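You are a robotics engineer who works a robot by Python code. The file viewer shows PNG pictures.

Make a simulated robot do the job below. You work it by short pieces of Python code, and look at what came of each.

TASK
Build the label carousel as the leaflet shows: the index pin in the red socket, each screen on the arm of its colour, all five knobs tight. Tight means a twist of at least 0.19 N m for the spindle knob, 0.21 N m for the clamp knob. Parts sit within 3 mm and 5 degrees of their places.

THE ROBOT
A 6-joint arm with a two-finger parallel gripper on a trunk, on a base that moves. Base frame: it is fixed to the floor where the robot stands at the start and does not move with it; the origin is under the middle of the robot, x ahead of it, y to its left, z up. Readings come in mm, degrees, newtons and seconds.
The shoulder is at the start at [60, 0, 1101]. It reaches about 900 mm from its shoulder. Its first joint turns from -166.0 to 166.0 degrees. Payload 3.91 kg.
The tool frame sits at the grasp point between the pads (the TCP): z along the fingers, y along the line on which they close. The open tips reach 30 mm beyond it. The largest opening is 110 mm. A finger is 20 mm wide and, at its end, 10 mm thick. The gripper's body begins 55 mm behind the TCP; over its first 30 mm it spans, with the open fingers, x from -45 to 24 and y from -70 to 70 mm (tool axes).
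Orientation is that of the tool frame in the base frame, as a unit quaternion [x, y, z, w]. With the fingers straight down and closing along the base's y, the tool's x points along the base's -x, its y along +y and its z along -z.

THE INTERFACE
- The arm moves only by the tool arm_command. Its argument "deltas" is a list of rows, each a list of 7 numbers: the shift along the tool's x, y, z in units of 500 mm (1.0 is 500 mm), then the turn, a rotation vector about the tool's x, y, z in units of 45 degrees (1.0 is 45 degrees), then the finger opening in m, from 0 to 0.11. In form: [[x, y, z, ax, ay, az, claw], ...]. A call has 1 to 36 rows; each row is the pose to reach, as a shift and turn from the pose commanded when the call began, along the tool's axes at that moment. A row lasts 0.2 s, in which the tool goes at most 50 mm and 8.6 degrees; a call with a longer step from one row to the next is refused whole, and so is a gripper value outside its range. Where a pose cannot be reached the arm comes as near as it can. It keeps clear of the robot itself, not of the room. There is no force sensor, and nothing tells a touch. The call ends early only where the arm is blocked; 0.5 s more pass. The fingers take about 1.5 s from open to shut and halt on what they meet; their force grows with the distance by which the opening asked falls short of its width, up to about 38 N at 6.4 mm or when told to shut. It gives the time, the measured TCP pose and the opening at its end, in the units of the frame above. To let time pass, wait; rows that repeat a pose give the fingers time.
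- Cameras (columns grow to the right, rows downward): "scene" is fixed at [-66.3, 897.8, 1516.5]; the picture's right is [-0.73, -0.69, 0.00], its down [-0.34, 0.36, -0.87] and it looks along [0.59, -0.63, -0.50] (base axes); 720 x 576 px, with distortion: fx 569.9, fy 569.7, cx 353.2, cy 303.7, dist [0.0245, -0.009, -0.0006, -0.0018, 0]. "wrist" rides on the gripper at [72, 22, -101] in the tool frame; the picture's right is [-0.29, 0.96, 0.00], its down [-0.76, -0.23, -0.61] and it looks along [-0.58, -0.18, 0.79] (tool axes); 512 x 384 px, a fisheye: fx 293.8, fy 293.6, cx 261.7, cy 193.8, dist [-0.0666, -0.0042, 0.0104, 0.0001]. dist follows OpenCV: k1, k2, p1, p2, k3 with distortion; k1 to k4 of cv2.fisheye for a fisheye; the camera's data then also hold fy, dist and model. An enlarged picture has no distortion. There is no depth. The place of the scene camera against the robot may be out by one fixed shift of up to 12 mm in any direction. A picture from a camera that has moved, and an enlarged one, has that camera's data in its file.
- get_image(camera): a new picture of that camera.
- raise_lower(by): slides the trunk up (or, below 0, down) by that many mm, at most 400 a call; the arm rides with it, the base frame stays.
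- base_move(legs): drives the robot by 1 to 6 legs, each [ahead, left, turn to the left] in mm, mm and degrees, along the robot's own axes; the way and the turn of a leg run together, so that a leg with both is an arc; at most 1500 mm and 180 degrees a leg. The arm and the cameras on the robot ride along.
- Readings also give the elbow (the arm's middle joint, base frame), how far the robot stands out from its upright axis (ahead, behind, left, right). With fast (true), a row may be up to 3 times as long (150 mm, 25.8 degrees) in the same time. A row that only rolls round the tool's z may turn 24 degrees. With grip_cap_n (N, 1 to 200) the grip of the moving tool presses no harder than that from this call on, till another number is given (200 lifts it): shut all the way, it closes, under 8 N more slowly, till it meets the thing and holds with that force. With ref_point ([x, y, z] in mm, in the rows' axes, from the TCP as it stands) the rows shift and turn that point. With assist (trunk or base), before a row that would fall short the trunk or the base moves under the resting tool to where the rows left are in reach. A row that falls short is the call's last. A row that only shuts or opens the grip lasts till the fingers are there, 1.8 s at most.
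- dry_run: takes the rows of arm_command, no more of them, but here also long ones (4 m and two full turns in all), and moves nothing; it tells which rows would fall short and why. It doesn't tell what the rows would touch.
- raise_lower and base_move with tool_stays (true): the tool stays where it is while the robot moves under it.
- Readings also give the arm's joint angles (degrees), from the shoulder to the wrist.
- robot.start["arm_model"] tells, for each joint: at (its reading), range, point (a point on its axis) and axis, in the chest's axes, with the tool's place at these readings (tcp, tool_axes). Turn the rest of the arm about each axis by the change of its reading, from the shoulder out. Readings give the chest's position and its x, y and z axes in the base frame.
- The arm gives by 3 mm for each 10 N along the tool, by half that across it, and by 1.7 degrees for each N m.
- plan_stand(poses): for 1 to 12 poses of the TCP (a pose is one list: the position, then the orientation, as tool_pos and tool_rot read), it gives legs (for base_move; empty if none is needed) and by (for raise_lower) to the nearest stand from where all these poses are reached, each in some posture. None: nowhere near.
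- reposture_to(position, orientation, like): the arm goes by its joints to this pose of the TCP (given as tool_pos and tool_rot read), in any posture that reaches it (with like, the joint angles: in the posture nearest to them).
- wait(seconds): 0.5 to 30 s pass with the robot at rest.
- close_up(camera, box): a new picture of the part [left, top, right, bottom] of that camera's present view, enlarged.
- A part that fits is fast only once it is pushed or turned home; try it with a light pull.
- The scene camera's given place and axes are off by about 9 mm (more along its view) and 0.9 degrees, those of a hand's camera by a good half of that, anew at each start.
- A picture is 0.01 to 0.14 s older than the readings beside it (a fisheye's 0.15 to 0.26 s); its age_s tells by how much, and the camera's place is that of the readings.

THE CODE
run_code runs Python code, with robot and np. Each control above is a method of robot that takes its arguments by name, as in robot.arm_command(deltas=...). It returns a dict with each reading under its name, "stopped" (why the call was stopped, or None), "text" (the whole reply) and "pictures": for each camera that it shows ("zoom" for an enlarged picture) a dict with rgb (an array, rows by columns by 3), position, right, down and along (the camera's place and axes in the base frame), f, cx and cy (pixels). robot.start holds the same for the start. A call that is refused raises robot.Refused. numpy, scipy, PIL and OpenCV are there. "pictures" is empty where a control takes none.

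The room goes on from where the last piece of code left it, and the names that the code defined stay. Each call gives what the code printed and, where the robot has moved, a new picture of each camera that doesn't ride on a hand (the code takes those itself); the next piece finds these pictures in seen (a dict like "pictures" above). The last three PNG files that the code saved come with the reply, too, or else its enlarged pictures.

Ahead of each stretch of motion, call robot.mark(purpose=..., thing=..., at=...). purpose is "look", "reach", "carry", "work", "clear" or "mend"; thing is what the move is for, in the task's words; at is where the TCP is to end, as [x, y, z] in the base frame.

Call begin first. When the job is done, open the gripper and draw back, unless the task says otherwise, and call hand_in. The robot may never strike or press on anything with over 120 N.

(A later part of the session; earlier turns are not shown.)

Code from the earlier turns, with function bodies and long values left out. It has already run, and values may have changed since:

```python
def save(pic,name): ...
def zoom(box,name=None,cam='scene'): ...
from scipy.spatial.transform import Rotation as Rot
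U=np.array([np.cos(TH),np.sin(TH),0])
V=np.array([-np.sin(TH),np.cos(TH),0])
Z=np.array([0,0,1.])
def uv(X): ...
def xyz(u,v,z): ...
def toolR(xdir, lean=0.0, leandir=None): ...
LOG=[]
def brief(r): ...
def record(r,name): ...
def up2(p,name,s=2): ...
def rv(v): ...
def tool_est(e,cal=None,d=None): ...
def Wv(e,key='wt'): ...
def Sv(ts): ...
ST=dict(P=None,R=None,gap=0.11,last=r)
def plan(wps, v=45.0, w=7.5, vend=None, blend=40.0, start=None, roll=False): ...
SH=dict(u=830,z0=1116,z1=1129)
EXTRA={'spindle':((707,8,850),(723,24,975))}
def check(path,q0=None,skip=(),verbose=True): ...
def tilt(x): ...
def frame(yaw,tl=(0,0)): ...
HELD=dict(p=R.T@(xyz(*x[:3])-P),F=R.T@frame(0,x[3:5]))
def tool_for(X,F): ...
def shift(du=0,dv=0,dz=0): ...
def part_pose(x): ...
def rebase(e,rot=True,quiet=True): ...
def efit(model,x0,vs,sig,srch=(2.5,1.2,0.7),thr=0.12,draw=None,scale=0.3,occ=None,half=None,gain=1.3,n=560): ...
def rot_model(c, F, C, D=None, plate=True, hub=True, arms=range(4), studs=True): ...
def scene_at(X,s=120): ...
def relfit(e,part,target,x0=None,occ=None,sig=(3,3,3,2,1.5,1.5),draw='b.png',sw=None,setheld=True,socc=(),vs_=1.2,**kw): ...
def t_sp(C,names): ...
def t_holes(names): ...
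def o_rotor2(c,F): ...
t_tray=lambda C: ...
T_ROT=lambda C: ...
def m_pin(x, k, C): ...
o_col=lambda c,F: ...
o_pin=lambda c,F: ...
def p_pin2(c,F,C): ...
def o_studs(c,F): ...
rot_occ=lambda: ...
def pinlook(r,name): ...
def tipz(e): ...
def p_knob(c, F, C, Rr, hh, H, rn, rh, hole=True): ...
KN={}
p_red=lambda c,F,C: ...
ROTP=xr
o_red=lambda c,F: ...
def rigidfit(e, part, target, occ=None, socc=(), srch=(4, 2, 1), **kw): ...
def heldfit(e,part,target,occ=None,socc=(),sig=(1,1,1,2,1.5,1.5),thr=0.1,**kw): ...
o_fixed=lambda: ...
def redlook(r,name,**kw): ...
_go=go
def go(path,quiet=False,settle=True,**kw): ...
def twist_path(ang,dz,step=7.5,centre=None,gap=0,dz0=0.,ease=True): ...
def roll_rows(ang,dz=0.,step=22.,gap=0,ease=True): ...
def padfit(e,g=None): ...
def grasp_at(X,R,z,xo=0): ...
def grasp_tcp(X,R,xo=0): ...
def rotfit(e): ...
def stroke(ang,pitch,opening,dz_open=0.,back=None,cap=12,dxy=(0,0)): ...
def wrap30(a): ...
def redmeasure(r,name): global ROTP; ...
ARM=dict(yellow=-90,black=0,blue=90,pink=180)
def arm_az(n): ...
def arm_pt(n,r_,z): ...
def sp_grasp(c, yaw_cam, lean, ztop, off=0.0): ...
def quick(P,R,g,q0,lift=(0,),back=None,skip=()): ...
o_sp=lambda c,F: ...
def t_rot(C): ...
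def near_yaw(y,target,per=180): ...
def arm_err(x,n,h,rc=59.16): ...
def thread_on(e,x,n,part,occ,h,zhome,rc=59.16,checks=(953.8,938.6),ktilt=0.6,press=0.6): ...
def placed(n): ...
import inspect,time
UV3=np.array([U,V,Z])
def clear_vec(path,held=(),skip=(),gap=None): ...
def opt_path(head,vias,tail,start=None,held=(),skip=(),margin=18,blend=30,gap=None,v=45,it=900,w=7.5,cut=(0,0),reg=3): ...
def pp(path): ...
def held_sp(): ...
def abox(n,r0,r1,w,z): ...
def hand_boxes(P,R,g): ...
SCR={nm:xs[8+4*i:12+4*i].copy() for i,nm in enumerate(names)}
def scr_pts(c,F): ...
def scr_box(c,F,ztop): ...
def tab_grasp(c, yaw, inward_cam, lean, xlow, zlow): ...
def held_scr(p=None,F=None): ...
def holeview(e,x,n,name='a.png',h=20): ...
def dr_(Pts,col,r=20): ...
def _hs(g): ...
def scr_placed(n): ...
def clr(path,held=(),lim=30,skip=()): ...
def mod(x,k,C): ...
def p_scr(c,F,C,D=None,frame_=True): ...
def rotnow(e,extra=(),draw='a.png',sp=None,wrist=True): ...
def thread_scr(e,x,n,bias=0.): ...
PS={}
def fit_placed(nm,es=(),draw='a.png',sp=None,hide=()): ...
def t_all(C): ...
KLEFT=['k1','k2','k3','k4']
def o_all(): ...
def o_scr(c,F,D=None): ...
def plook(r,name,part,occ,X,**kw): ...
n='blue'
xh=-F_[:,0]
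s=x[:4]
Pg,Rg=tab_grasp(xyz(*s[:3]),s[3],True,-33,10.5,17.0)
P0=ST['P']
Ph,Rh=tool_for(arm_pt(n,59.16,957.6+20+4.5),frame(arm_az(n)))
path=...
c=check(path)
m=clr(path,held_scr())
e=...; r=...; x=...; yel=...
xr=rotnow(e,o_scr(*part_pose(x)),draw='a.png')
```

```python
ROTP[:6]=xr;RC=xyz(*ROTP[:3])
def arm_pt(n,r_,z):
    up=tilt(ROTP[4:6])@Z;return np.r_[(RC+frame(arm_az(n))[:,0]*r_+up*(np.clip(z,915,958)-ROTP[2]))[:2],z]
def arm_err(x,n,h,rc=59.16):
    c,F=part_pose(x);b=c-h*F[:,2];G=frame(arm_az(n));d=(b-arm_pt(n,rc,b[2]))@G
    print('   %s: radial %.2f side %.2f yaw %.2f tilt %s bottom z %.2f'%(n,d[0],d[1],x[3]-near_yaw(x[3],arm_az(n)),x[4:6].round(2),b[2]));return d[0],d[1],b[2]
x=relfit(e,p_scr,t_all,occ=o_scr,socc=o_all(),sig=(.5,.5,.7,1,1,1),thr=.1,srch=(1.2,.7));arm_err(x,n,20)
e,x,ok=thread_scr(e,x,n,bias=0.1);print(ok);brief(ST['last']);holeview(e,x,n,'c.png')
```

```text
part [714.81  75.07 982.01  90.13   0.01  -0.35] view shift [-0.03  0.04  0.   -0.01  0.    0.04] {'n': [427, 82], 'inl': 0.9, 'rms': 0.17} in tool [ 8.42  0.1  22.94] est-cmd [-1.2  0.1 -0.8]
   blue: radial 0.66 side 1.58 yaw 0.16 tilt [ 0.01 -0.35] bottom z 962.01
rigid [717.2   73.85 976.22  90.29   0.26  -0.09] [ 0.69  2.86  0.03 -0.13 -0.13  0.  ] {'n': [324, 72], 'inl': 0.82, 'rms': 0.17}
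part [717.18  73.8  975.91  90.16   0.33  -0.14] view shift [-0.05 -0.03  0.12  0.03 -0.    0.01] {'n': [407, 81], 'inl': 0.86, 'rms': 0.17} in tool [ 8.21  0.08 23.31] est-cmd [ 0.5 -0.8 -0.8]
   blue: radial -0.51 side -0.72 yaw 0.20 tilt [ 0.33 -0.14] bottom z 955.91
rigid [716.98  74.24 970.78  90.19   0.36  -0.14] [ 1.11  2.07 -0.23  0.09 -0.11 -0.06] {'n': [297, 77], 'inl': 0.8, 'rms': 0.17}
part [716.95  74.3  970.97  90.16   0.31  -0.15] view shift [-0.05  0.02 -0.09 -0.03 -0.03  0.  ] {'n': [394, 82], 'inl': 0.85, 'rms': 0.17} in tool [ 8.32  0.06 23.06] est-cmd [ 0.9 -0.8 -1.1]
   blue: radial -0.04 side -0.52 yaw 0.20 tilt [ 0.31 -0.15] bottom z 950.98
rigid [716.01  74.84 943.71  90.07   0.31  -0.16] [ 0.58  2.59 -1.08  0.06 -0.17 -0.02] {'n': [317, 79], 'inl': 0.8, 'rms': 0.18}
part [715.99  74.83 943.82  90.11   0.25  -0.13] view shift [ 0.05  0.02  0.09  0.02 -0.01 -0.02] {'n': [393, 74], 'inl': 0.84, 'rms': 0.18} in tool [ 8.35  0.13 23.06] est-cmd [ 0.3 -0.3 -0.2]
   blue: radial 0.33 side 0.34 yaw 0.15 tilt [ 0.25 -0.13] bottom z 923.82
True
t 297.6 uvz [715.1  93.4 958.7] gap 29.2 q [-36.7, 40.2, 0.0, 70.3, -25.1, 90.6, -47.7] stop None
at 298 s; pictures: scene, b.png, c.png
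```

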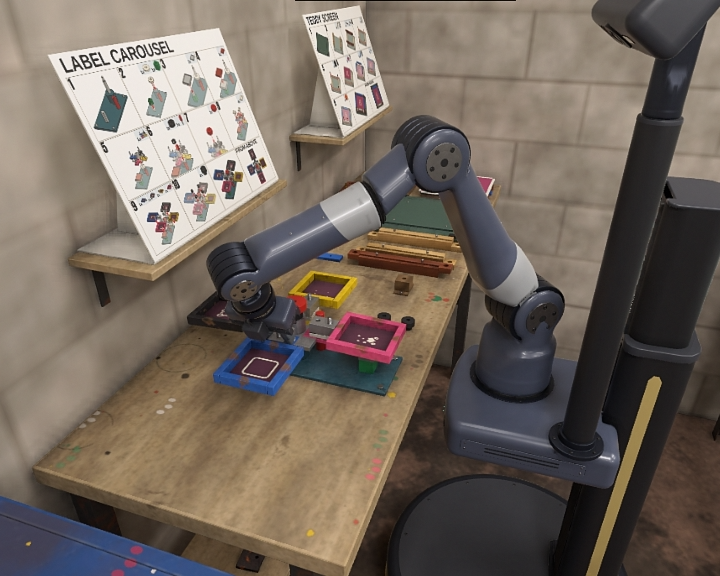

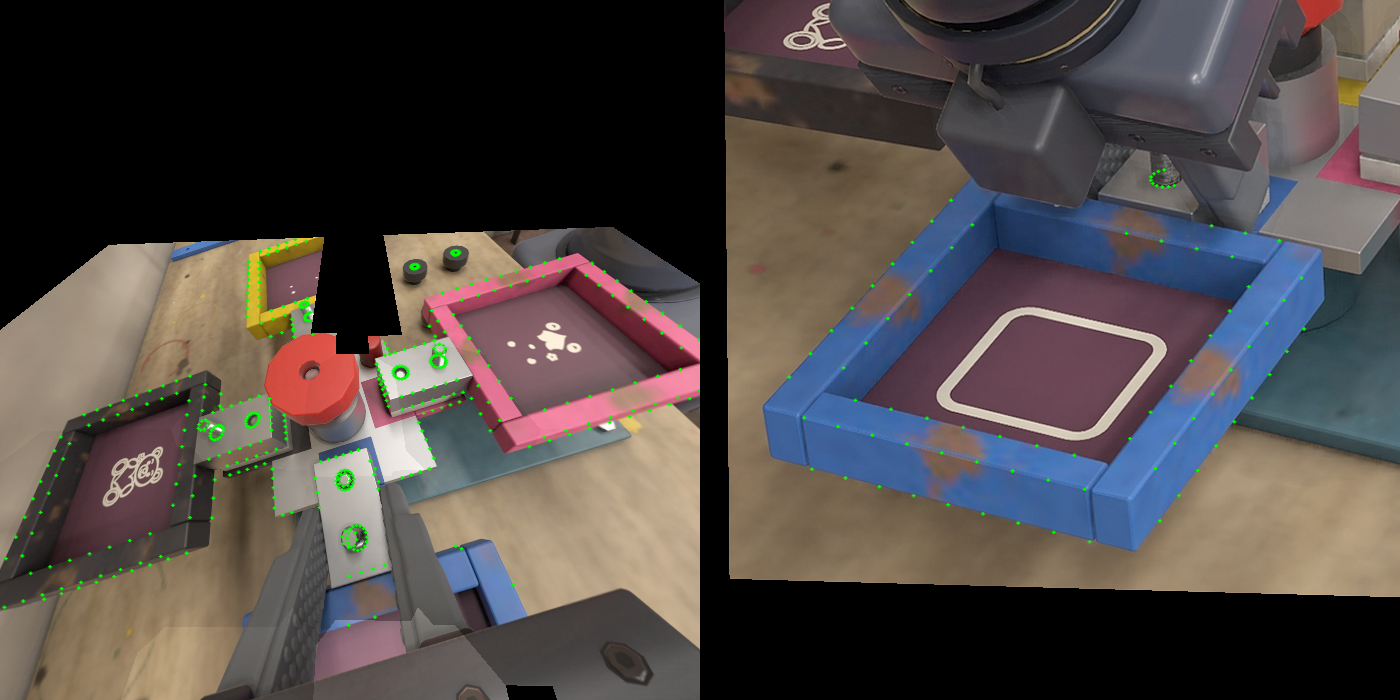

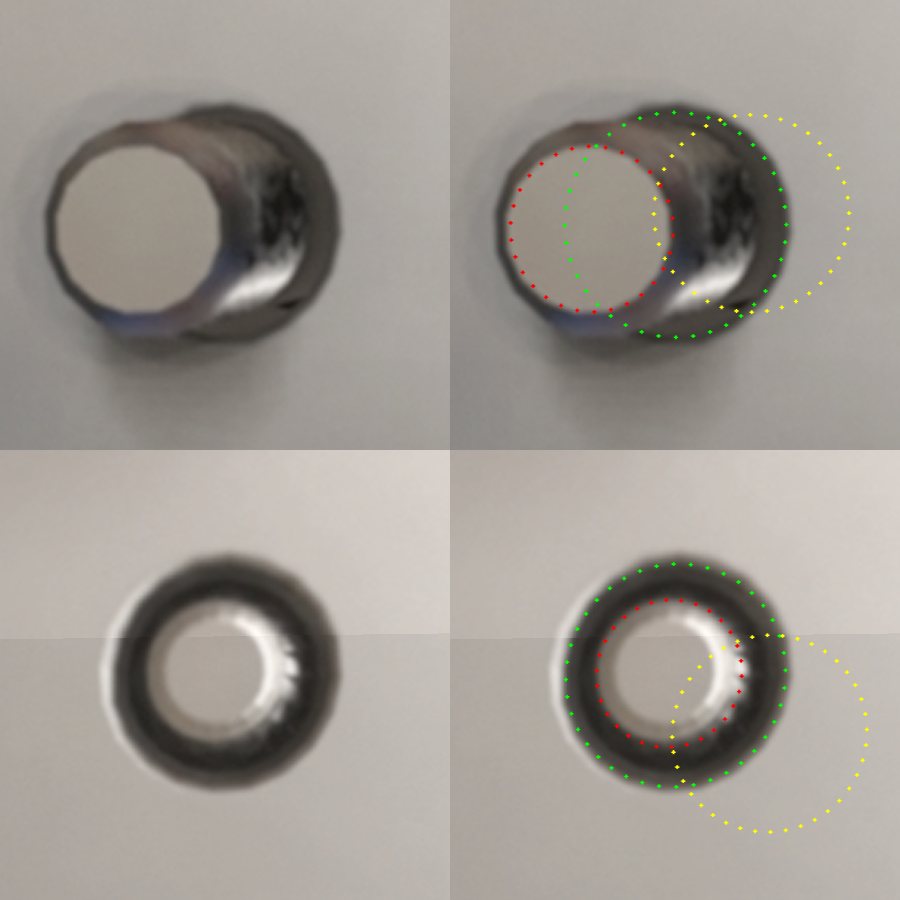

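```python
eBl=e;scr_placed('blue');EXTRA['frame blue'][0][2]=914;PS['blue']=np.r_[716.2,75.3,944.4,89.97,-2.65,0]
print({k:np.round(v,2) for k,v in KN.items()})
for a in LOG[43:58]: print(a['name'],round(a['r']['time'],1) if 'time' in a['r'] else '',uv(tool_est(a)[0]),round(a['gap'],1),round(a['r']['joint angles'][6]))
print(SH)
```

```text
{'k1': array([ 588.81, -158.08,  871.15,    5.93,   14.95,   12.16,   21.97,    9.01,    4.3 ]), 'k2': array([ 535.57, -158.56,  871.17,    0.99,   15.05,   11.65,   21.51,    8.93,    4.32]), 'k3': array([596.91, -81.2 , 871.09,   7.8 ,  15.01,  12.3 ,  21.95,   8.91,   4.2 ]), 'k4': array([ 833.07, -514.22,  871.29,   -1.81,   15.01,   11.74,   22.01,    9.02,    4.31])}
red knob hover  [ 881.  -273.2  918.3] 63.6 -55
red held  [ 899.3 -263.   884.4] 45.5 -53
red over spindle  [ 713.    11.6 1013.2] 45.5 -58
red on tip  [ 712.9   10.1 1005.7] 45.5 -59
red on tip 2  [ 713.     9.9 1003.3] 45.5 -59
red lower  [ 713.1   10.3 1000.1] 45.5 -59
red turned 110  [712.4  20.9 997.3] 45.5 89
red lower 2  [712.3  20.9 997.3] 45.5 89
red regrip  [718.7  16.4 999.3] 60.6 -141
red turn 2  [716.   16.  998.4] 46.0 130
red stroke 3  [716.2  16.2 996.6] 45.8 130
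red stroke 4  [715.9  15.8 995.7] 46.3 130
red stroke 5  [715.9  15.5 994.8] 46.0 130
red stroke 6  [716.1  16.4 994. ] 47.4 130
red tighten  [716.1  16.1 993.9] 46.7 141
{'u': 830, 'z0': 1116, 'z1': 1129}
at 298 s; pictures: none, as the robot has not moved
```

```python
rebase(e,rot=False);P0=ST['P'];R0=ST['R'];st=(P0,R0,37)
for k in('k1','k2','k3','k4'): EXTRA['lying '+k]=(np.r_[KN[k][:2]-15,840],np.r_[KN[k][:2]+15,871.3])
def knob_grasp(k,xd,depth=10.0):
    s=KN[k];xd=xd+wrap30(s[3]+105-xd);R=toolR(xd);return xyz(s[0],s[1],s[2]-depth+30),R,xd
for xd in(200,230,260,290,320,350):
    Pg,Rg,xd=knob_grasp('k3',xd);print(round(xd),end=' ');clr([(Pg+h*Z,Rg,44) for h in(0,30)],skip=('lying k3',))
Pg,Rg,xd=knob_grasp('k3',290);Pp=Pg+26*Z
path=opt_path([(P0+45*Z+16*V,None,None,22)],[(650,40,1010,280,-16,42),(595,-75,985,290,-2,46)],[(Pp,Rg,46,25)],start=st,cut=(3,0),it=700,skip=('in blue','sp blue','tab blue','lying k3'),margin=18)
c=check(path[2:]);pp(path)
```

```text
203 {'tray': (24, 0), 'frame pink': (4, 0), 'frame yellow': (19, 0), 'lying k1': (27, 0)}
233 {'tray': (27, 0), 'frame pink': (4, 0), 'frame yellow': (4, 0)}
263 {'frame pink': (5, 0), 'frame yellow': (4, 0)}
293 {'pin': (21, 0), 'frame pink': (5, 0), 'frame yellow': (4, 0)}
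323 {'pin': (21, 0), 'tray': (28, 0), 'tab pink': (17, 0), 'frame pink': (4, 0), 'frame yellow': (22, 0), 'lying k1': (30, 0)}
353 {'tray': (24, 0), 'tab pink': (17, 0), 'frame pink': (4, 0), 'lying k1': (26, 0)}
vias [[622.0, 42.0, 1009.0, 278.0, -18.0], [601.0, -76.0, 985.0, 286.0, -5.0]] cost 424 2s
10 rows; bad 0 q end [  -5.   10.  115.    0.   54. -106.] j5 min 54.0 j6 -106.0 -48.0 dq [ 9.  9. 11.  4.  7. 13.] {'shelf': (55.3, 'body', 0), 'knob': (17.5, 'finger', 2), 'stud blue': (17.9, 'finger', 0), 'armV': (55.3, 'finger', 0), 'in blue': (35.0, 'finger', 1), 'sp blue': (47.8, 'finger', 0), 'tab blue': (27.8, 'finger', 0), 'frame blue': (30.3, 'finger', 0), 'stud pink': (17.9, 'finger', 3), 'in pink': (36.6, 'finger', 3), 'tab pink': (24.5, 'finger', 4), 'frame pink': (17.4, 'finger', 7), 'tray': (45.8, 'finger', 8), 'sp pink': (43.8, 'finger', 4), 'pin': (38.6, 'body', 9), 'armU': (50.6, 'finger', 4), 'sq': (44.5, 'finger', 8), 'frame yellow': (25.0, 'finger', 7), 'lying k3': (17.1, 'finger', 9), 'stud yellow': (49.1, 'body', 9), 'tab yellow': (45.4, 'body', 9), 'lying k1': (45.4, 'finger', 9), 'lying k2': (50.5, 'finger', 9)}
716 96 965 x269 | 716 103 983 x269 | 709 104 1000 x270 | 680 84 1005 x273 | 645 58 1007 x276 | 620 26 1005 x279 | 611 -15 997 x282 | 604 -56 988 x285 | 600 -76 971 x287 | 598 -78 947 x289 | 597 -80 925 x292 | 596 -81 917 x292
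at 298 s; pictures: none, as the robot has not moved
```

```python
kn='k3';Pg,Rg,xd=knob_grasp(kn,320,9.2);Pp=Pg+24*Z
path=plan([(P0+47*Z+14*V,None,None,22),(xyz(622,40,1010),toolR(292,-17),42,45),(xyz(600,-76,982),toolR(316,-3),46,45),(Pp,Rg,46,22)],start=st,blend=25)
c=check(path[2:]);pp(path)
p_bk=lambda c,F,C:p_knob(c,F,C,15.0,12.0,22.0,9.0,4.28)
o_bk=lambda c,F:[(c-6*F[:,2],F@rv([0,0,15+a]),(14.1,3.7,5.6)) for a in range(0,180,30)]
if c['bad']==0 and c['min']>14:
    robot.mark(purpose='clear',thing='blue screen',at=(P0+47*Z+14*V).tolist())
    _go([(P0,R0,37)]+path[:3],quiet=True)
    robot.mark(purpose='reach',thing='black clamp knob',at=Pg.tolist())
    r=go(path[3:]);e=record(r,kn+' hover');s=KN[kn];e['sp']=scene_at(xyz(*s[:3]));KLEFT.remove(kn)
    x=relfit(e,p_bk,lambda C:t_holes([k for k in KLEFT if k!='k4']),x0=[*s[:4],0,0],occ=o_bk,socc=o_all(),sig=(.3,.3,.1,2,.01,.01),setheld=False,vs_=2,srch=(4,2,1,.7),thr=.08);up2(e['w'],'a.png')
    save(scene_at(xyz(610,-40,930),130),'c.png')
```

```text
13 rows; bad 0 q end [  -5.   11.  115.    0.   54. -136.] j5 min 54.0 j6 -136.0 -48.0 dq [ 7.  7.  9.  4.  6. 15.] {'shelf': (53.1, 'body', 0), 'knob': (17.1, 'finger', 3), 'stud blue': (18.8, 'finger', 1), 'armV': (54.6, 'finger', 0), 'in blue': (37.9, 'finger', 2), 'sp blue': (47.3, 'finger', 0), 'tab blue': (27.4, 'finger', 0), 'frame blue': (29.7, 'finger', 0), 'tab pink': (21.3, 'finger', 6), 'frame pink': (6.2, 'finger', 10), 'stud pink': (14.3, 'finger', 5), 'in pink': (36.6, 'finger', 5), 'tray': (32.8, 'finger', 11), 'sp pink': (41.3, 'finger', 6), 'pin': (37.4, 'body', 12), 'armU': (47.0, 'finger', 11), 'sq': (45.2, 'finger', 11), 'frame yellow': (33.4, 'finger', 9), 'lying k3': (15.4, 'finger', 12), 'lying k1': (36.0, 'finger', 12), 'tab yellow': (54.7, 'body',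 12), 'lying k2': (48.1, 'finger', 12), 'stud yellow': (59.6, 'body', 12)}
716 96 964 x269 | 716 101 982 x269 | 712 104 999 x270 | 696 93 1006 x274 | 671 76 1007 x280 | 647 58 1008 x286 | 626 38 1008 x291 | 616 11 1003 x297 | 611 -17 996 x304 | 605 -47 989 x310 | 600 -70 979 x315 | 599 -77 961 x318 | 598 -79 940 x320 | 597 -80 922 x322 | 596 -81 915 x322
at 298 s; pictures: none, as the robot has not moved
```

```python
path=plan([(P0+47*Z+14*V,None,None,22),(xyz(620,40,1013),toolR(292,-17),40,45),(xyz(595,-88,985),toolR(317,-1),42,45),(Pp,Rg,42,22)],start=st,blend=20)
c=check(path[2:]);pp(path)
if c['bad']==0 and c['min']>11:
    robot.mark(purpose='clear',thing='blue screen',at=(P0+47*Z+14*V).tolist())
    _go([(P0,R0,37)]+path[:3],quiet=True)
    robot.mark(purpose='reach',thing='black clamp knob',at=Pg.tolist())
    r=go(path[3:]);e=record(r,kn+' hover');s=KN[kn];e['sp']=scene_at(xyz(*s[:3]));KLEFT.remove(kn)
    x=relfit(e,p_bk,lambda C:t_holes([k for k in KLEFT if k!='k4']),x0=[*s[:4],0,0],occ=o_bk,socc=o_all(),sig=(.3,.3,.1,2,.01,.01),setheld=False,vs_=2,srch=(4,2,1,.7),thr=.08);up2(e['w'],'a.png')
    save(scene_at(xyz(610,-40,930),130),'c.png')
```

```text
13 rows; bad 0 q end [  -5.   11.  115.    0.   54. -136.] j5 min 54.0 j6 -136.0 -48.0 dq [ 8.  7.  9.  4.  6. 16.] {'shelf': (52.2, 'body', 0), 'knob': (20.2, 'finger', 2), 'stud blue': (19.5, 'finger', 1), 'armV': (56.5, 'finger', 0), 'in blue': (39.0, 'finger', 1), 'sp blue': (49.2, 'finger', 0), 'tab blue': (29.3, 'finger', 0), 'frame blue': (31.5, 'finger', 0), 'stud pink': (16.7, 'finger', 5), 'tab pink': (26.1, 'finger', 6), 'frame pink': (9.0, 'finger', 12), 'in pink': (40.9, 'finger', 5), 'tray': (34.5, 'finger', 12), 'sp pink': (45.4, 'finger', 6), 'pin': (37.4, 'body', 12), 'armU': (49.4, 'finger',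 12), 'frame yellow': (36.0, 'finger', 10), 'sq': (47.7, 'finger', 12), 'lying k1': (37.4, 'finger', 12), 'lying k3': (14.8, 'finger', 12), 'tab yellow': (54.7, 'body', 12), 'lying k2': (49.9, 'finger', 12), 'stud yellow': (59.6, 'body', 12)}
716 96 965 x269 | 716 101 983 x269 | 713 104 1001 x270 | 692 91 1007 x275 | 667 73 1009 x281 | 641 55 1011 x287 | 620 34 1011 x293 | 613 4 1005 x299 | 606 -27 998 x305 | 600 -58 991 x311 | 595 -83 982 x316 | 595 -85 962 x318 | 596 -83 941 x320 | 596 -81 922 x322 | 596 -81 915 x322
at 298 s; pictures: none, as the robot has not moved
```

```python
Pg,Rg,xd=knob_grasp(kn,290,9.2);Pp=Pg+24*Z
path=plan([(P0+47*Z+14*V,None,None,22),(xyz(620,40,1013),toolR(280,-17),40,45),(xyz(596,-84,985),toolR(290,-1),44,45),(Pp,Rg,44,22)],start=st,blend=20)
c=check(path[2:]);pp(path)
if c['bad']==0 and c['min']>11:
    robot.mark(purpose='clear',thing='blue screen',at=(P0+47*Z+14*V).tolist())
    _go([(P0,R0,37)]+path[:3],quiet=True)
    robot.mark(purpose='reach',thing='black clamp knob',at=Pg.tolist())
    r=go(path[3:]);e=record(r,kn+' hover');s=KN[kn];e['sp']=scene_at(xyz(*s[:3]));KLEFT.remove(kn)
    x=relfit(e,p_bk,lambda C:t_holes([k for k in KLEFT if k!='k4']),x0=[*s[:4],0,0],occ=o_bk,socc=o_all(),sig=(.3,.3,.1,2,.01,.01),setheld=False,vs_=2,srch=(4,2,1,.7),thr=.08);up2(e['w'],'a.png')
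    save(scene_at(xyz(610,-40,930),130),'c.png')
```

```text
11 rows; bad 0 q end [  -5.   11.  115.    0.   54. -106.] j5 min 54.0 j6 -106.0 -48.0 dq [10.  9. 11.  5.  7. 14.] {'shelf': (51.1, 'body', 0), 'knob': (16.3, 'finger', 2), 'stud blue': (20.2, 'finger', 1), 'armV': (56.9, 'finger', 0), 'in blue': (37.4, 'finger', 1), 'sp blue': (49.6, 'finger', 0), 'tab blue': (29.8, 'finger', 0), 'frame blue': (31.7, 'finger', 0), 'stud pink': (17.2, 'finger', 4), 'tab pink': (27.9, 'finger', 4), 'frame pink': (18.5, 'finger', 10), 'in pink': (40.8, 'finger', 4), 'tray': (45.9, 'finger', 10), 'sp pink': (48.0, 'finger', 4), 'pin': (37.6, 'body', 10), 'armU': (55.5, 'finger', 4), 'sq': (46.2, 'finger', 10), 'frame yellow': (28.1, 'finger', 10), 'lying k1': (45.2, 'finger', 10), 'lying k3': (15.6, 'finger', 10), 'stud yellow': (48.7, 'body', 10), 'tab yellow': (44.6, 'body', 10), 'lying k2': (50.8, 'finger', 10), 'sp yellow': (59.7, 'body', 10)}
716 96 965 x269 | 716 101 983 x269 | 713 105 1002 x270 | 685 86 1008 x273 | 650 62 1010 x276 | 620 34 1011 x280 | 611 -5 1002 x283 | 603 -46 993 x287 | 596 -80 982 x289 | 596 -83 962 x290 | 596 -82 941 x291 | 596 -81 922 x292 | 596 -81 915 x292
t 302.4 uvz [595.8 -81.6 913.8] gap 43.6 q [-5.1, 10.9, 0.0, 115.8, 0.3, 53.4, -106.4] stop None
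  read-cmd [-1.2 -0.4 -2.1] [0.15 0.06 0.05]
part [596.85 -81.17 871.09   7.84   0.    -0.  ] view shift [ 1.16  0.21 -1.28  0.01 -0.    0.  ] {'n': [71, 0], 'inl': 0.84, 'rms': 0.13} in tool [-0.84 -0.55 42.61] est-cmd [-0.2 -1.1 -2.2]
at 302 s; pictures: scene, b.png, a.png, c.png
```

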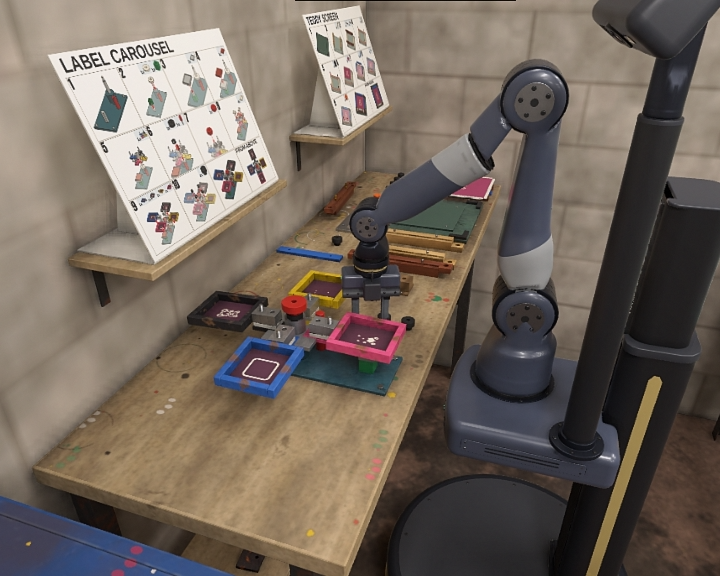

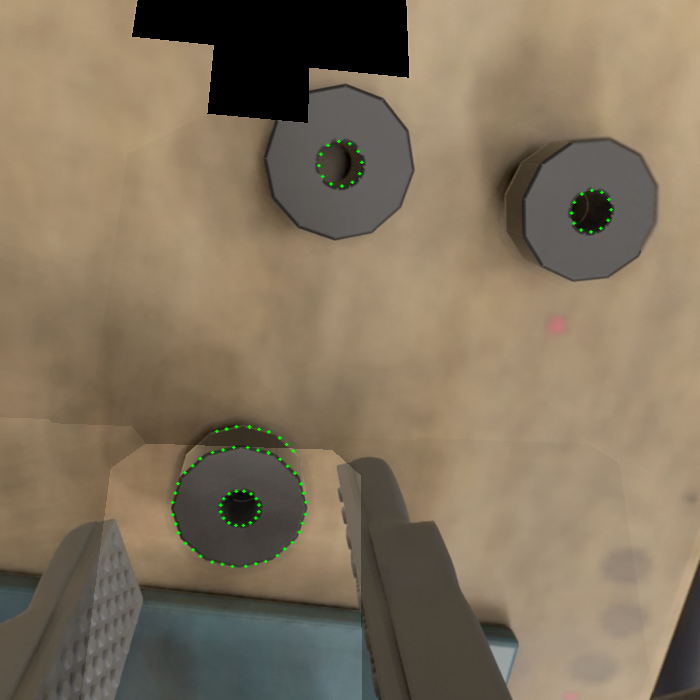

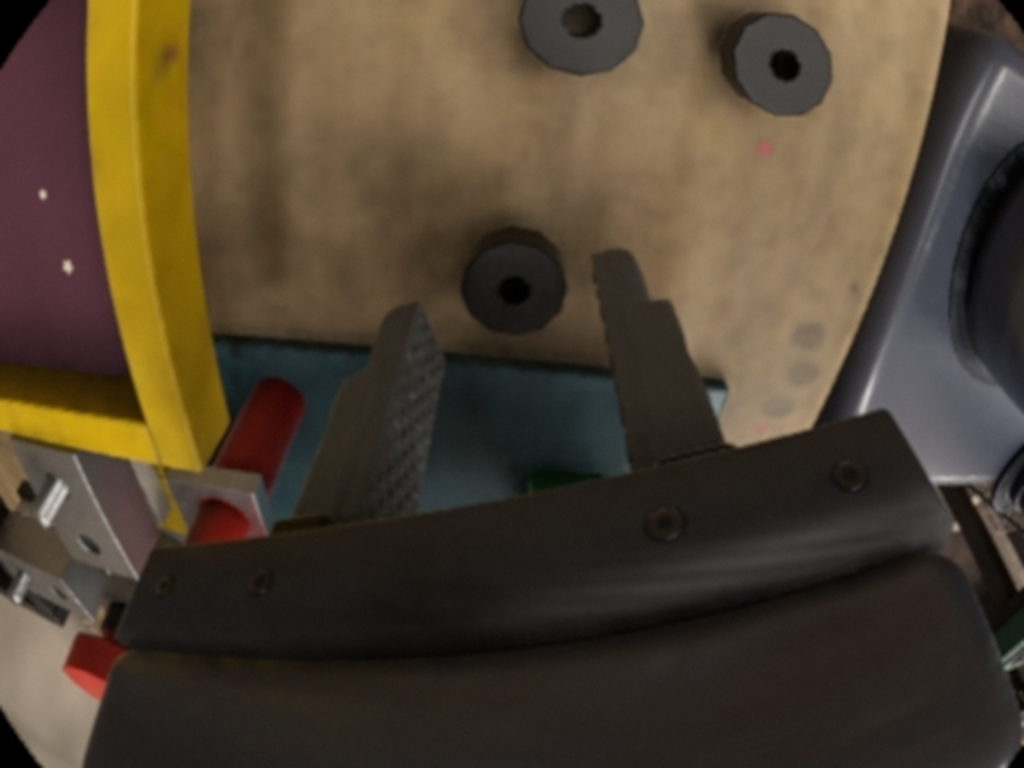

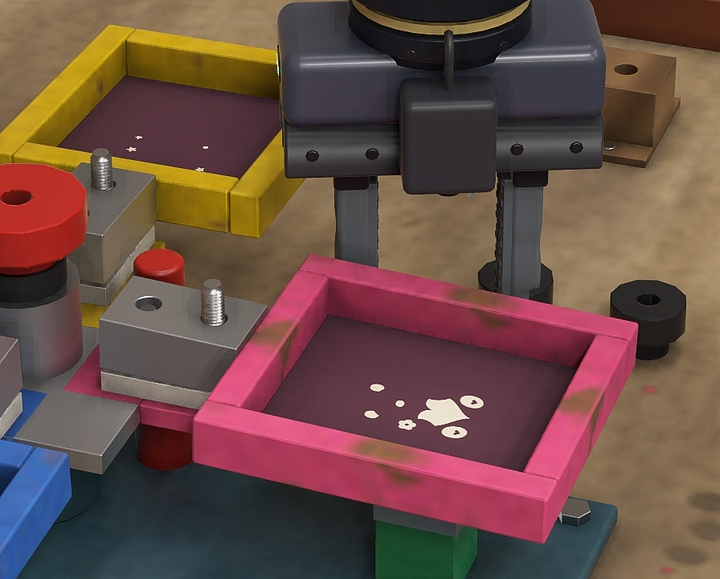

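```python
def knob_pick(e,x,kn,xd,depth=9.4):
    KN[kn][:4]=x[:4];rebase(e);Pg,Rg,xd=knob_grasp(kn,xd,depth)
    r=go(plan([(Pg+10*Z,Rg,42,12),(Pg,Rg,40,7)],blend=4)+[(Pg,Rg,0)],settle=False,grip_cap_n=30)
    e=record(r,kn+' grip');s=KN[kn];e['sp']=scene_at(xyz(*s[:3]));EXTRA.pop('lying '+kn,None)
    x=relfit(e,p_bk,lambda C:t_holes([k for k in KLEFT if k!='k4']),x0=[*s[:4],0,0],occ=o_bk,socc=o_all(),sig=(.7,.7,.1,3,.2,.2),vs_=1.5,srch=(3,1.5,.7),thr=.08);up2(e['w'],'a.png');return e,x
e,x=knob_pick(e,x,kn,xd)
print(np.degrees(Rot.from_matrix(HELD['F']).as_rotvec()).round(2),HELD['F'][:,2].round(4))
```

```text
t 304.4 uvz [594.6 -81.2 893.2] gap 27.8 q [-5.4, 13.8, 0.0, 117.4, 0.1, 48.9, -106.5] stop None
  read-cmd [-2.2 -0.   1.5] [-0.06  0.15  0.37]
part [596.11 -81.99 871.08   7.96  -0.04  -0.01] view shift [ 1.62  1.56 -1.15  0.01  0.   -0.01] {'n': [59, 0], 'inl': 0.77, 'rms': 0.1} in tool [ 0.75  0.08 20.42] est-cmd [-0.9 -0.1 -0.2]
[ 143.08 -109.2    -0.24] [-0.0022  0.0015 -1.    ]
at 304 s; pictures: scene, b.png, a.png
```

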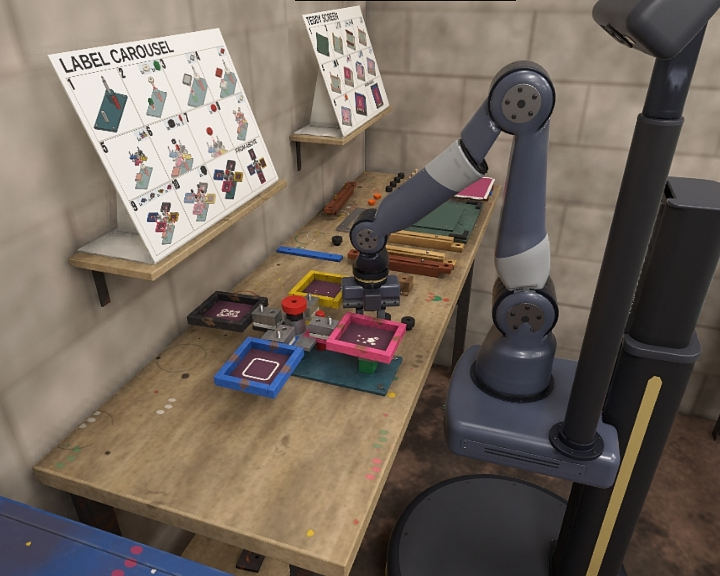

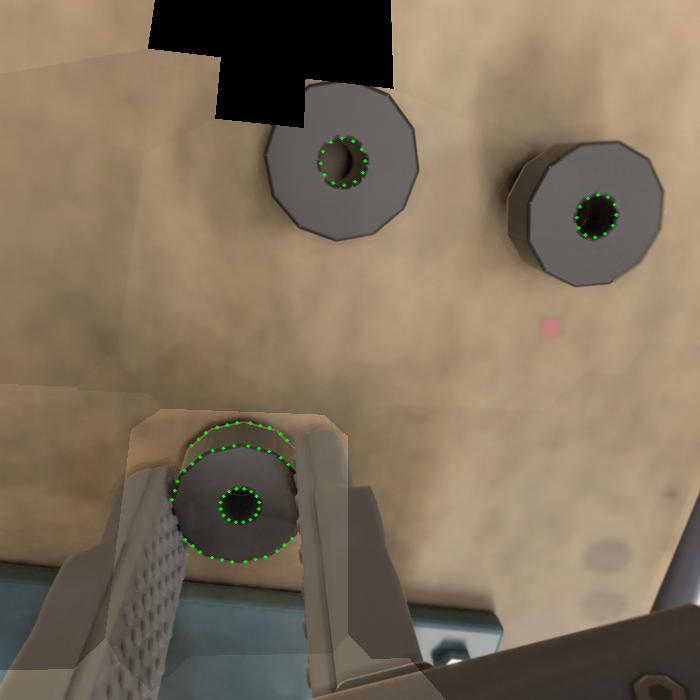

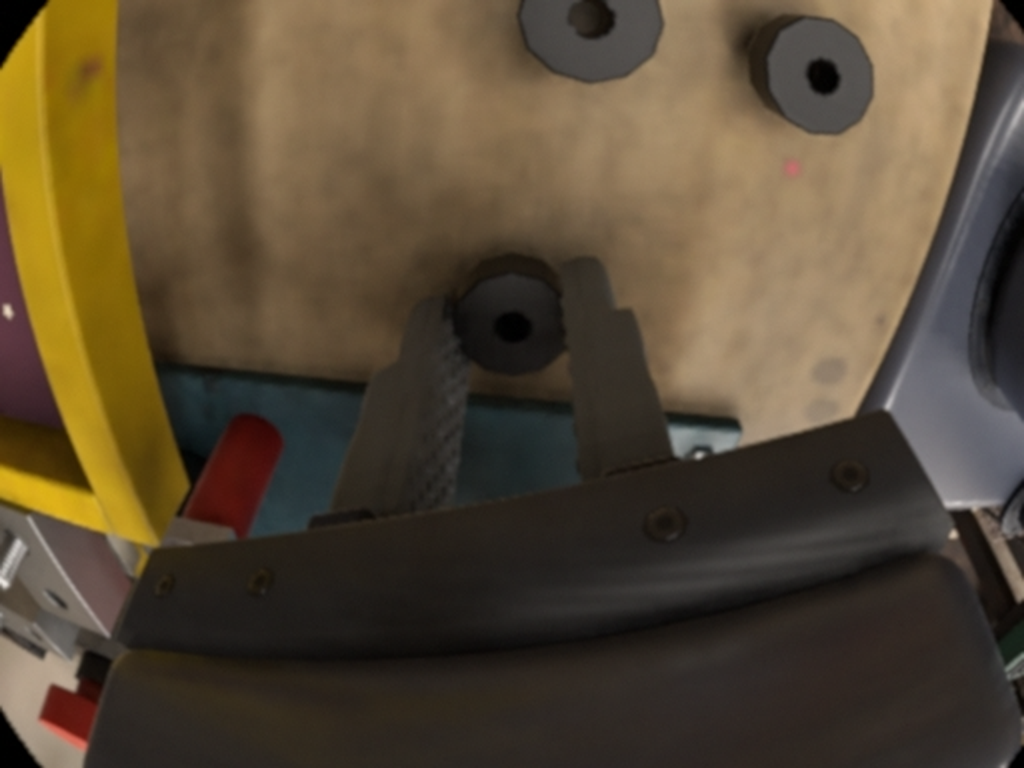

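```python
def refit_all(es=(),draw=None,e0=None,hide=()):
    # rotor and the four screens together; the screens are tied loosely to their studs
    global RC
    e0=e0 or LOG[-1];nm=list(PS);sps=[scene_at(xyz(716,15,930))]+[scene_at(arm_pt(k,114,933),124) for k in nm];vs=[Sv(t) for t in sps]+[Wv(a) for a in es];ns=len(sps)
    def pose(x,i):
        c,F=part_pose(x[:6]);G=F@rv([0,0,ARM[nm[i]]+90]);y=x[6+6*i:12+6*i];Fs=G@rv([y[4],y[5],y[3]]);return c+G@[59.16+y[0],y[1],8+y[2]]+20*Fs[:,2],Fs
    def m(x,k,C):
        d=xyz(*x[6+6*len(nm)+3*(k-ns):][:3]) if k>=ns else np.zeros(3);o=[]
        if k==0 or k>=ns: o+=rot_model(*part_pose(x[:6]),C+d,hub=False)[:-1]
        for i in range(len(nm)):
            if k==i+1 or k>=ns: o+=p_scr(*pose(x,i),C+d)
        return [(a-d,t) for a,t in o]
    x0=list(ROTP[:6]);c,F=part_pose(ROTP)
    for k in nm:
        G=F@rv([0,0,ARM[k]+90]);cs,Fs=part_pose(PS[k]);l=(cs-20*Fs[:,2]-c)@G;a=np.degrees(Rot.from_matrix(G.T@Fs).as_rotvec());x0+=[l[0]-59.16,np.clip(l[1],-.2,.2),l[2]-8,a[2],a[0],a[1]]
    ob=o_all()+list(hide);oc={k:ob+hand_boxes(*tool_est(e0),e0['gap']) for k in range(ns)};oc.update({ns+j:ob+hand_boxes(*tool_est(a),a['gap']) for j,a in enumerate(es)})
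    x,o=efit(m,x0+[0,0,0]*len(es),vs,[.2,.2,.1,.5,.5,.5]+[.3,.15,.5,1,.7,1.5]*len(nm)+[.5]*3*len(es),occ=oc,draw=draw,thr=.1,srch=(3,1.5,.7))
    ROTP[:6]=x[:6];RC=xyz(*ROTP[:3]);print('rotor',x[:6].round(2),o)
    for i,k in enumerate(nm):
        cs,Fs=pose(x,i);z=Fs[:,2];tl=[np.degrees(-z@V),np.degrees(z@U)];xx=tilt(tl).T@Fs[:,0];PS[k]=np.r_[cs@UV3.T,np.degrees(np.arctan2(xx@V,xx@U)),tl]
        print('  ',k,'radial,side,lift,yaw,roll,sag',x[6+6*i:12+6*i].round(2))
    for j,a in enumerate(es): a['d']=a.get('d',np.zeros(6))+np.r_[xyz(*x[6+6*len(nm)+3*j:][:3]),0,0,0]
t=time.time();refit_all(draw='c.png');print(time.time()-t)
n='pink';rebase(e);P0=ST['P']
def knob_pose(n,xd,ztop):
    R=tilt(ROTP[4:6]*0.5)@toolR(xd);return arm_pt(n,71.16,ztop)-R@HELD['p'],R
def held_kn(): return [(tuple(HELD['p']+[0,0,z]),r_,'held') for z,r_ in((6,15),(15,9))]
Ph,Rh=knob_pose(n,352,957.6+22+4)
path=plan([(P0+30*Z,None,None,16),(xyz(603,-72,995),toolR(315),None,40),(Ph+7*Z,Rh,None,30),(Ph,Rh,None,6)],blend=25)
c=check(path);m=clr(path,held_kn());pp(path)
```

```text
rotor [716.29  15.45 915.35 -89.93  -0.04   0.15] {'n': [50, 125, 124, 68, 127], 'inl': 0.91, 'rms': 0.15}
   pink radial,side,lift,yaw,roll,sag [-0.35 -0.05  0.98 -0.14  0.01  2.05]
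   black radial,side,lift,yaw,roll,sag [-0.16 -0.05  0.99  0.21  0.    2.45]
   yellow radial,side,lift,yaw,roll,sag [-0.48 -0.27  1.12  0.18 -0.05  2.56]
   blue radial,side,lift,yaw,roll,sag [-0.47  0.21  1.21  0.07 -0.12  2.48]
9.48244333267212
13 rows; bad 0 q end [ -20.   13.   95.    0.   72. -151.] j5 min 49.0 j6 -151.0 -106.0 dq [3. 2. 3. 0. 5. 6.] {'knob': (34.4, 'finger', 12), 'pin': (24.2, 'body', 0), 'tray': (38.9, 'body', 0), 'stud yellow': (46.2, 'body', 0), 'stud pink': (19.0, 'finger', 9), 'sq': (38.7, 'body', 0), 'armU': (48.3, 'body', 0), 'armV': (48.3, 'body', 0), 'in yellow': (58.1, 'body', 0), 'sp yellow': (45.9, 'body', 0), 'in pink': (35.3, 'finger', 12), 'sp pink': (45.7, 'body', 0), 'tab pink': (30.0, 'finger', 12), 'frame pink': (10.4, 'body', 0), 'tab yellow': (35.5, 'body', 0), 'frame yellow': (8.8, 'body', 0), 'lying k1': (43.7, 'finger', 0), 'lying k2': (51.3, 'finger', 0), 'tab blue': (57.4, 'finger', 12)}
{'pin': (24, 0), 'stud pink': (2, 12), 'in pink': (24, 12), 'tab pink': (16, 12), 'frame pink': (10, 0), 'frame yellow': (9, 0)}
595 -81 896 x293 | 596 -81 909 x293 | 596 -80 927 x295 | 598 -77 950 x301 | 601 -74 973 x308 | 605 -67 991 x315 | 611 -53 998 x322 | 619 -36 1001 x329 | 627 -20 1004 x336 | 635 -3 1007 x343 | 642 11 1009 x350 | 644 15 1006 x351 | 644 15 1004 x351
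at 304 s; pictures: c.png
```

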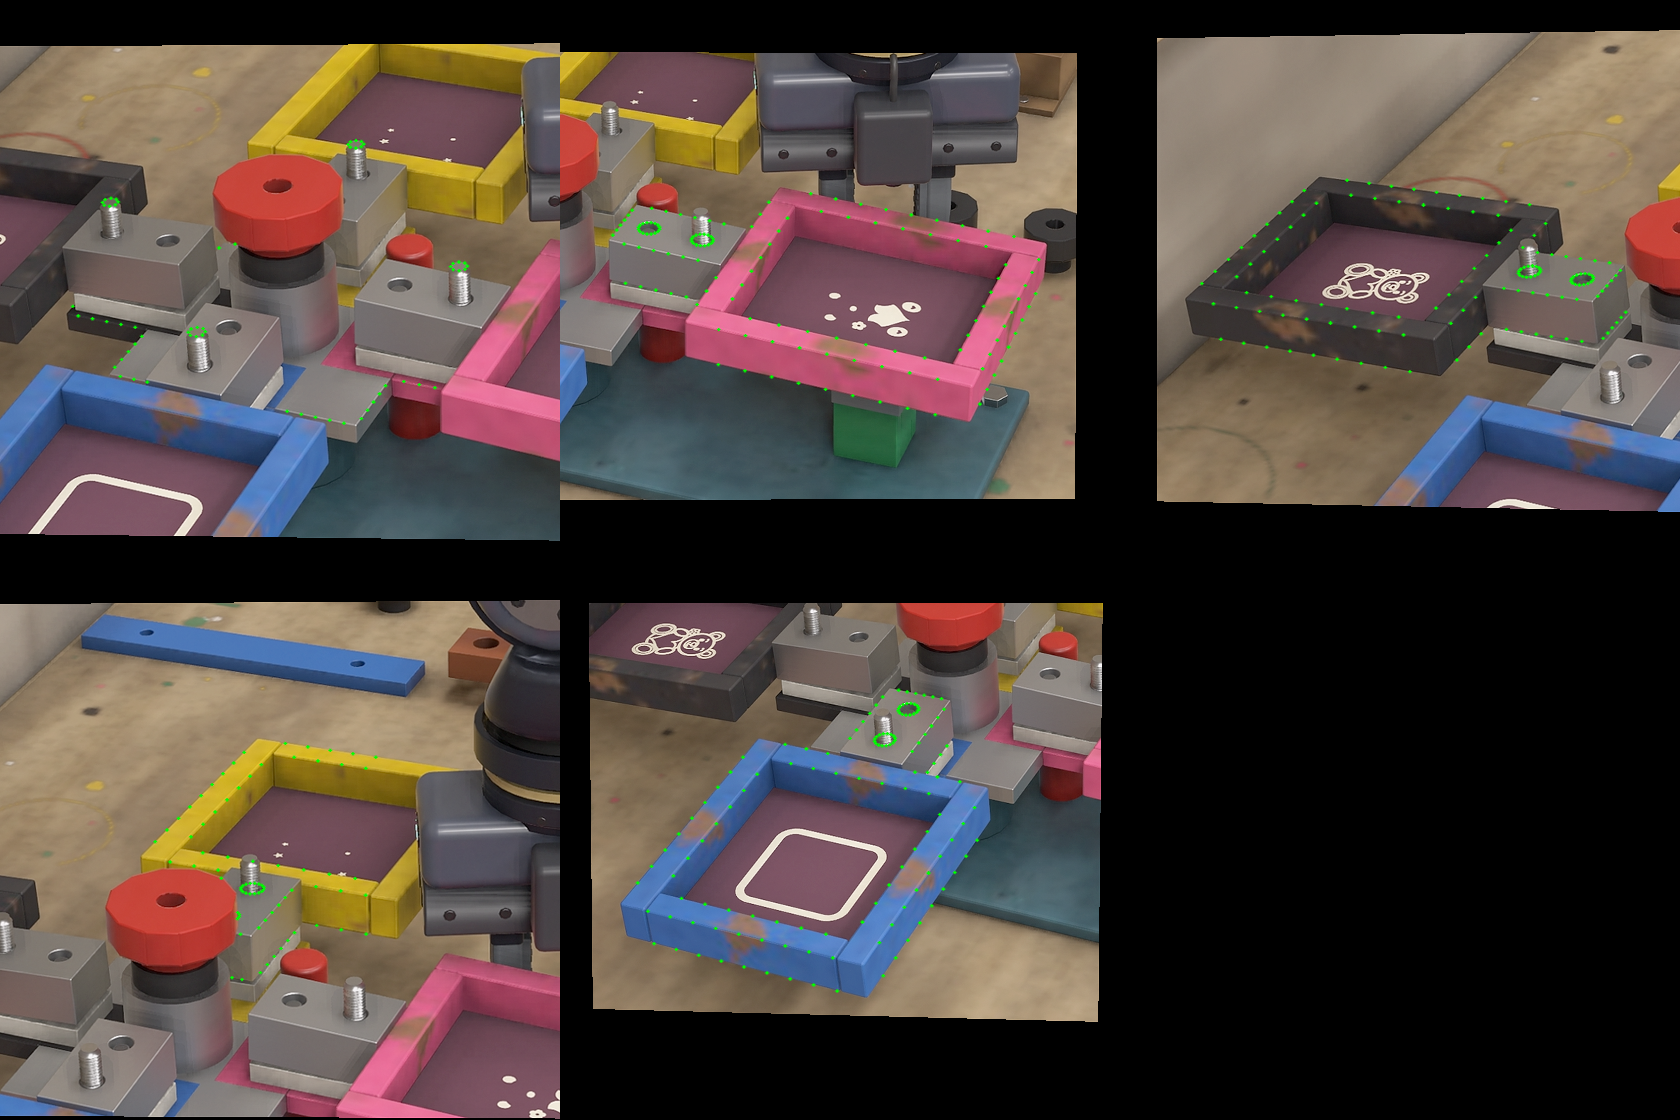

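```python
def kn_err(x,n,h=22):
    c,F=part_pose(x);b=c-h*F[:,2];d=(b-arm_pt(n,71.16,b[2]))@UV3.T
    print('   %s knob: du %.2f dv %.2f bottom z %.2f top z %.2f tilt %s'%(n,d[0],d[1],b[2],c[2],x[4:6].round(2)));return d[0],d[1],b[2]
def t_near(C):
    return t_rot(C)+sum([p_scr(*part_pose(v),C) for v in PS.values()],[])
def klook(r,name,n,sig=(.4,.4,.5,2,.3,.3)):
    e=record(r,name);e['sp']=scene_at(arm_pt(n,71.16,965))
    x=heldfit(e,p_bk,t_near,occ=o_bk,socc=o_all(),sig=sig,thr=.08);return e,x
robot.mark(purpose='carry',thing='black clamp knob',at=(Ph-10*Z).tolist())
r=go(path);e,x=klook(r,'k over pink',n);kn_err(x,n);up2(e['w'],'a.png');save(e['sp'],'c.png')
```

```text
t 307.4 uvz [ 644.6   14.1 1006.3] gap 27.8 q [-19.4, 12.9, 0.0, 94.9, 0.5, 72.3, -151.0] stop None
  read-cmd [ 0.1 -1.5  2.3] [ 0.23  0.31 -0.51]
rigid [647.35  15.33 985.54  66.27   0.46   0.08] [ 1.27  1.3  -1.1   0.03 -0.06 -0.07] {'n': [351, 26], 'inl': 0.79, 'rms': 0.17}
part [647.21  15.43 985.53  66.16   0.43   0.  ] view shift [ 0.06 -0.01  0.06 -0.01  0.03  0.  ] {'n': [390, 33], 'inl': 0.81, 'rms': 0.17} in tool [ 0.54  0.   20.49] est-cmd [ 2.2 -0.2  2. ]
   pink knob: du 1.97 dv 0.20 bottom z 963.53 top z 985.53 tilt [0.43 0.  ]
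at 307 s; pictures: scene, b.png, a.png, c.png
```

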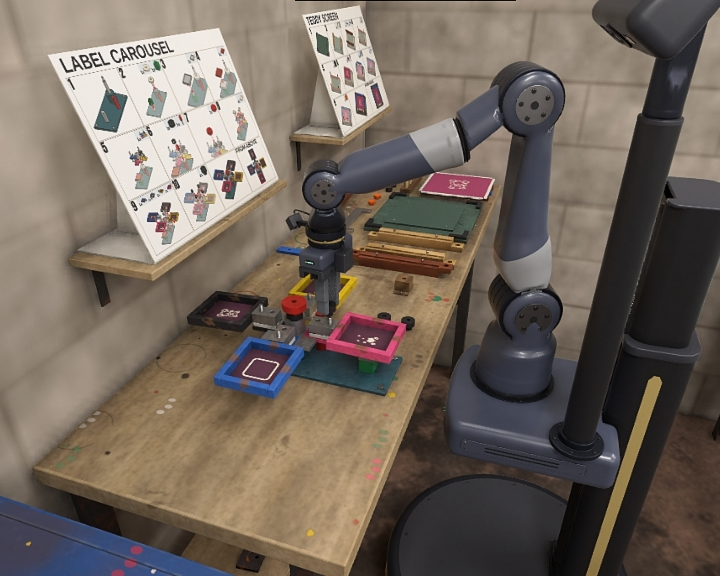

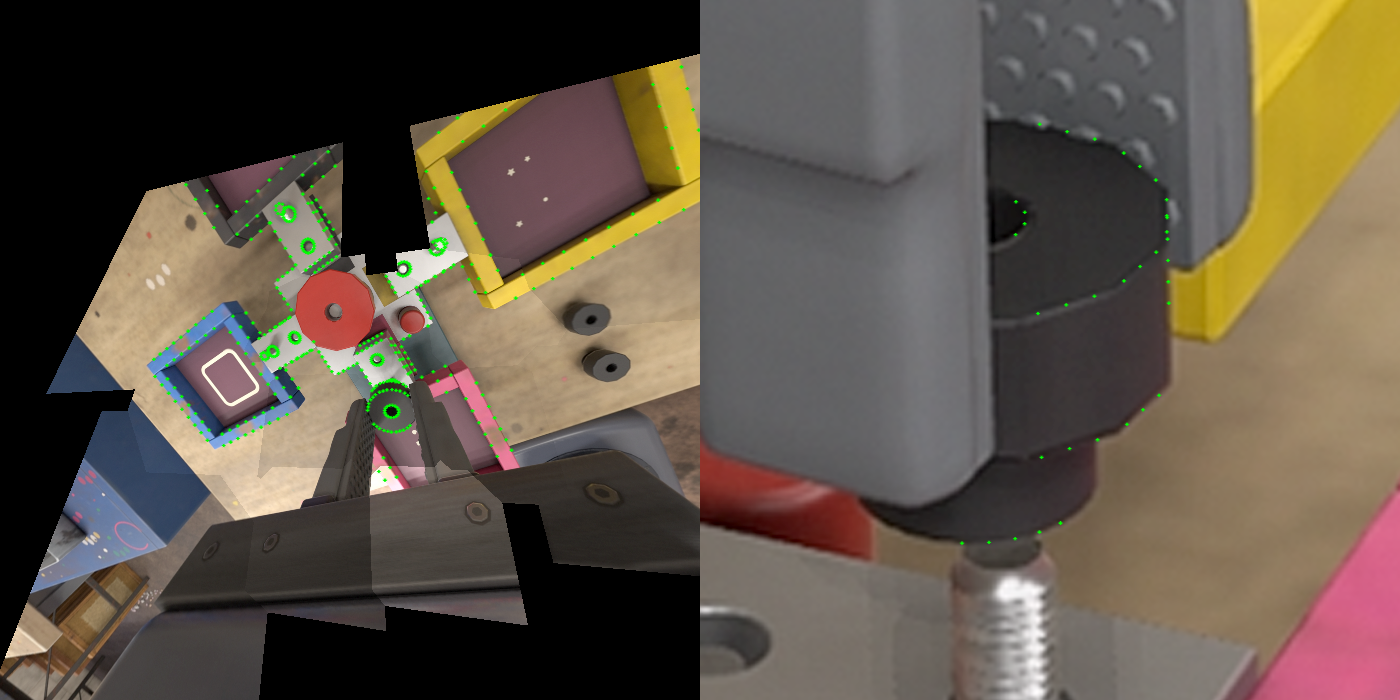

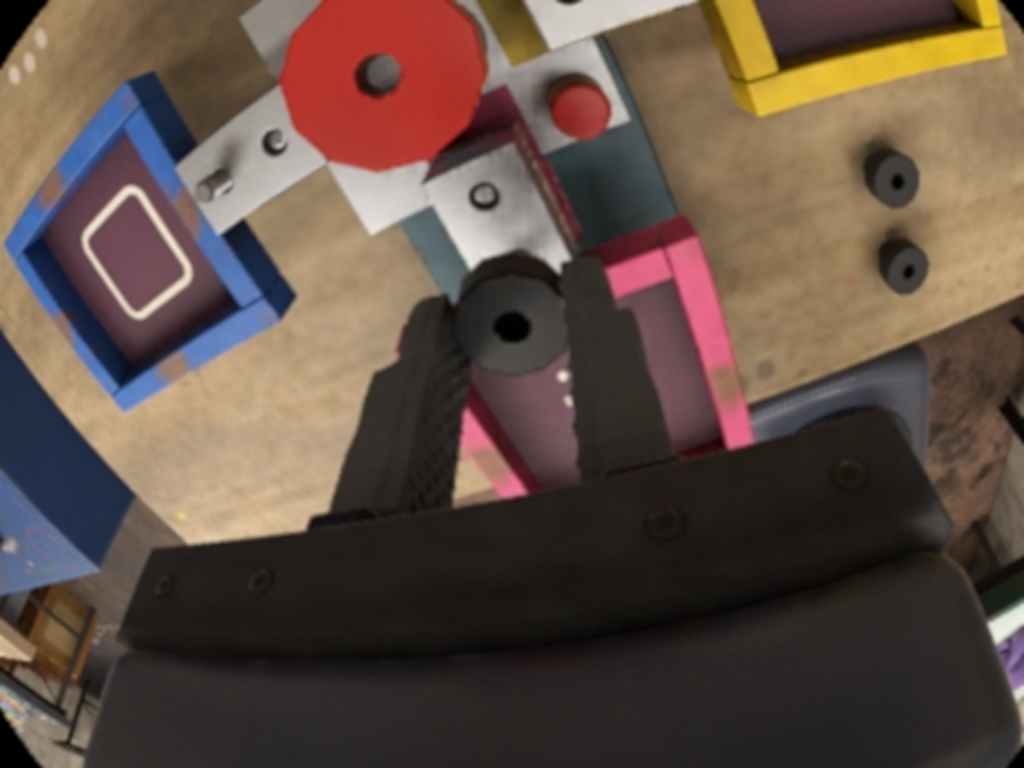

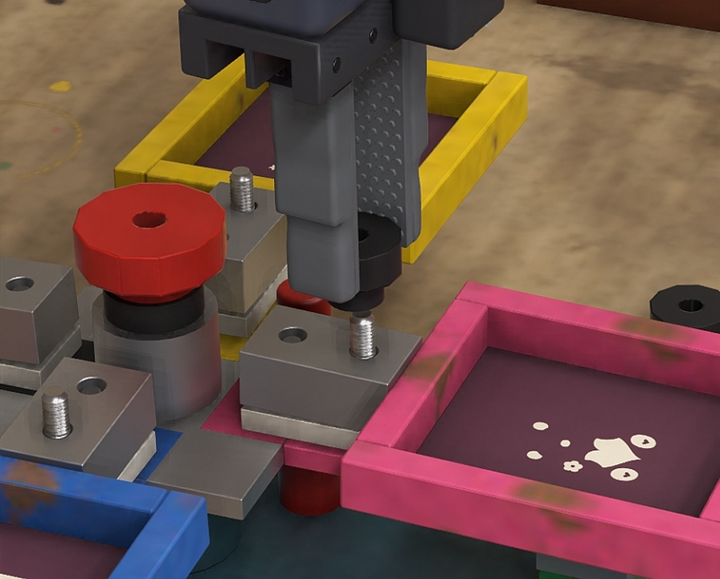

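```python
du,dv,zb=kn_err(x,n);Rv=tilt(-0.6*(x[4:6]-ROTP[4:6]))@ST['R']
P1=shift(-0.7*du,-0.7*dv,0)
r=go(plan([(P1+(959.6-zb)*Z,Rv,None,3.5),(P1+(957.4-zb)*Z,Rv,None,2.5)],blend=.5));e,x=klook(r,'k on tip',n);du,dv,zb=kn_err(x,n)
```

```text
pink knob: du 1.97 dv 0.20 bottom z 963.53 top z 985.53 tilt [0.43 0.  ]
t 308.7 uvz [643.5  14.8 998.6] gap 27.8 q [-20.0, 13.1, 0.0, 96.0, -0.1, 71.1, -150.3] stop None
  read-cmd [ 0.4 -0.6  0.7] [ 0.11 -0.07 -0.51]
rigid [644.68  15.58 978.78  66.16  -0.06  -0.23] [0.74 1.48 0.31 0.09 0.01 0.01] {'n': [275, 26], 'inl': 0.69, 'rms': 0.19}
part [644.64  15.66 978.69  66.27  -0.09  -0.33] view shift [ 0.14  0.01  0.16 -0.01  0.07  0.02] {'n': [367, 33], 'inl': 0.78, 'rms': 0.18} in tool [ 0.38 -0.04 20.73] est-cmd [1.1 0.3 1.5]
   pink knob: du -0.47 dv 0.23 bottom z 956.70 top z 978.69 tilt [-0.09 -0.33]
at 309 s; pictures: scene, b.png
```

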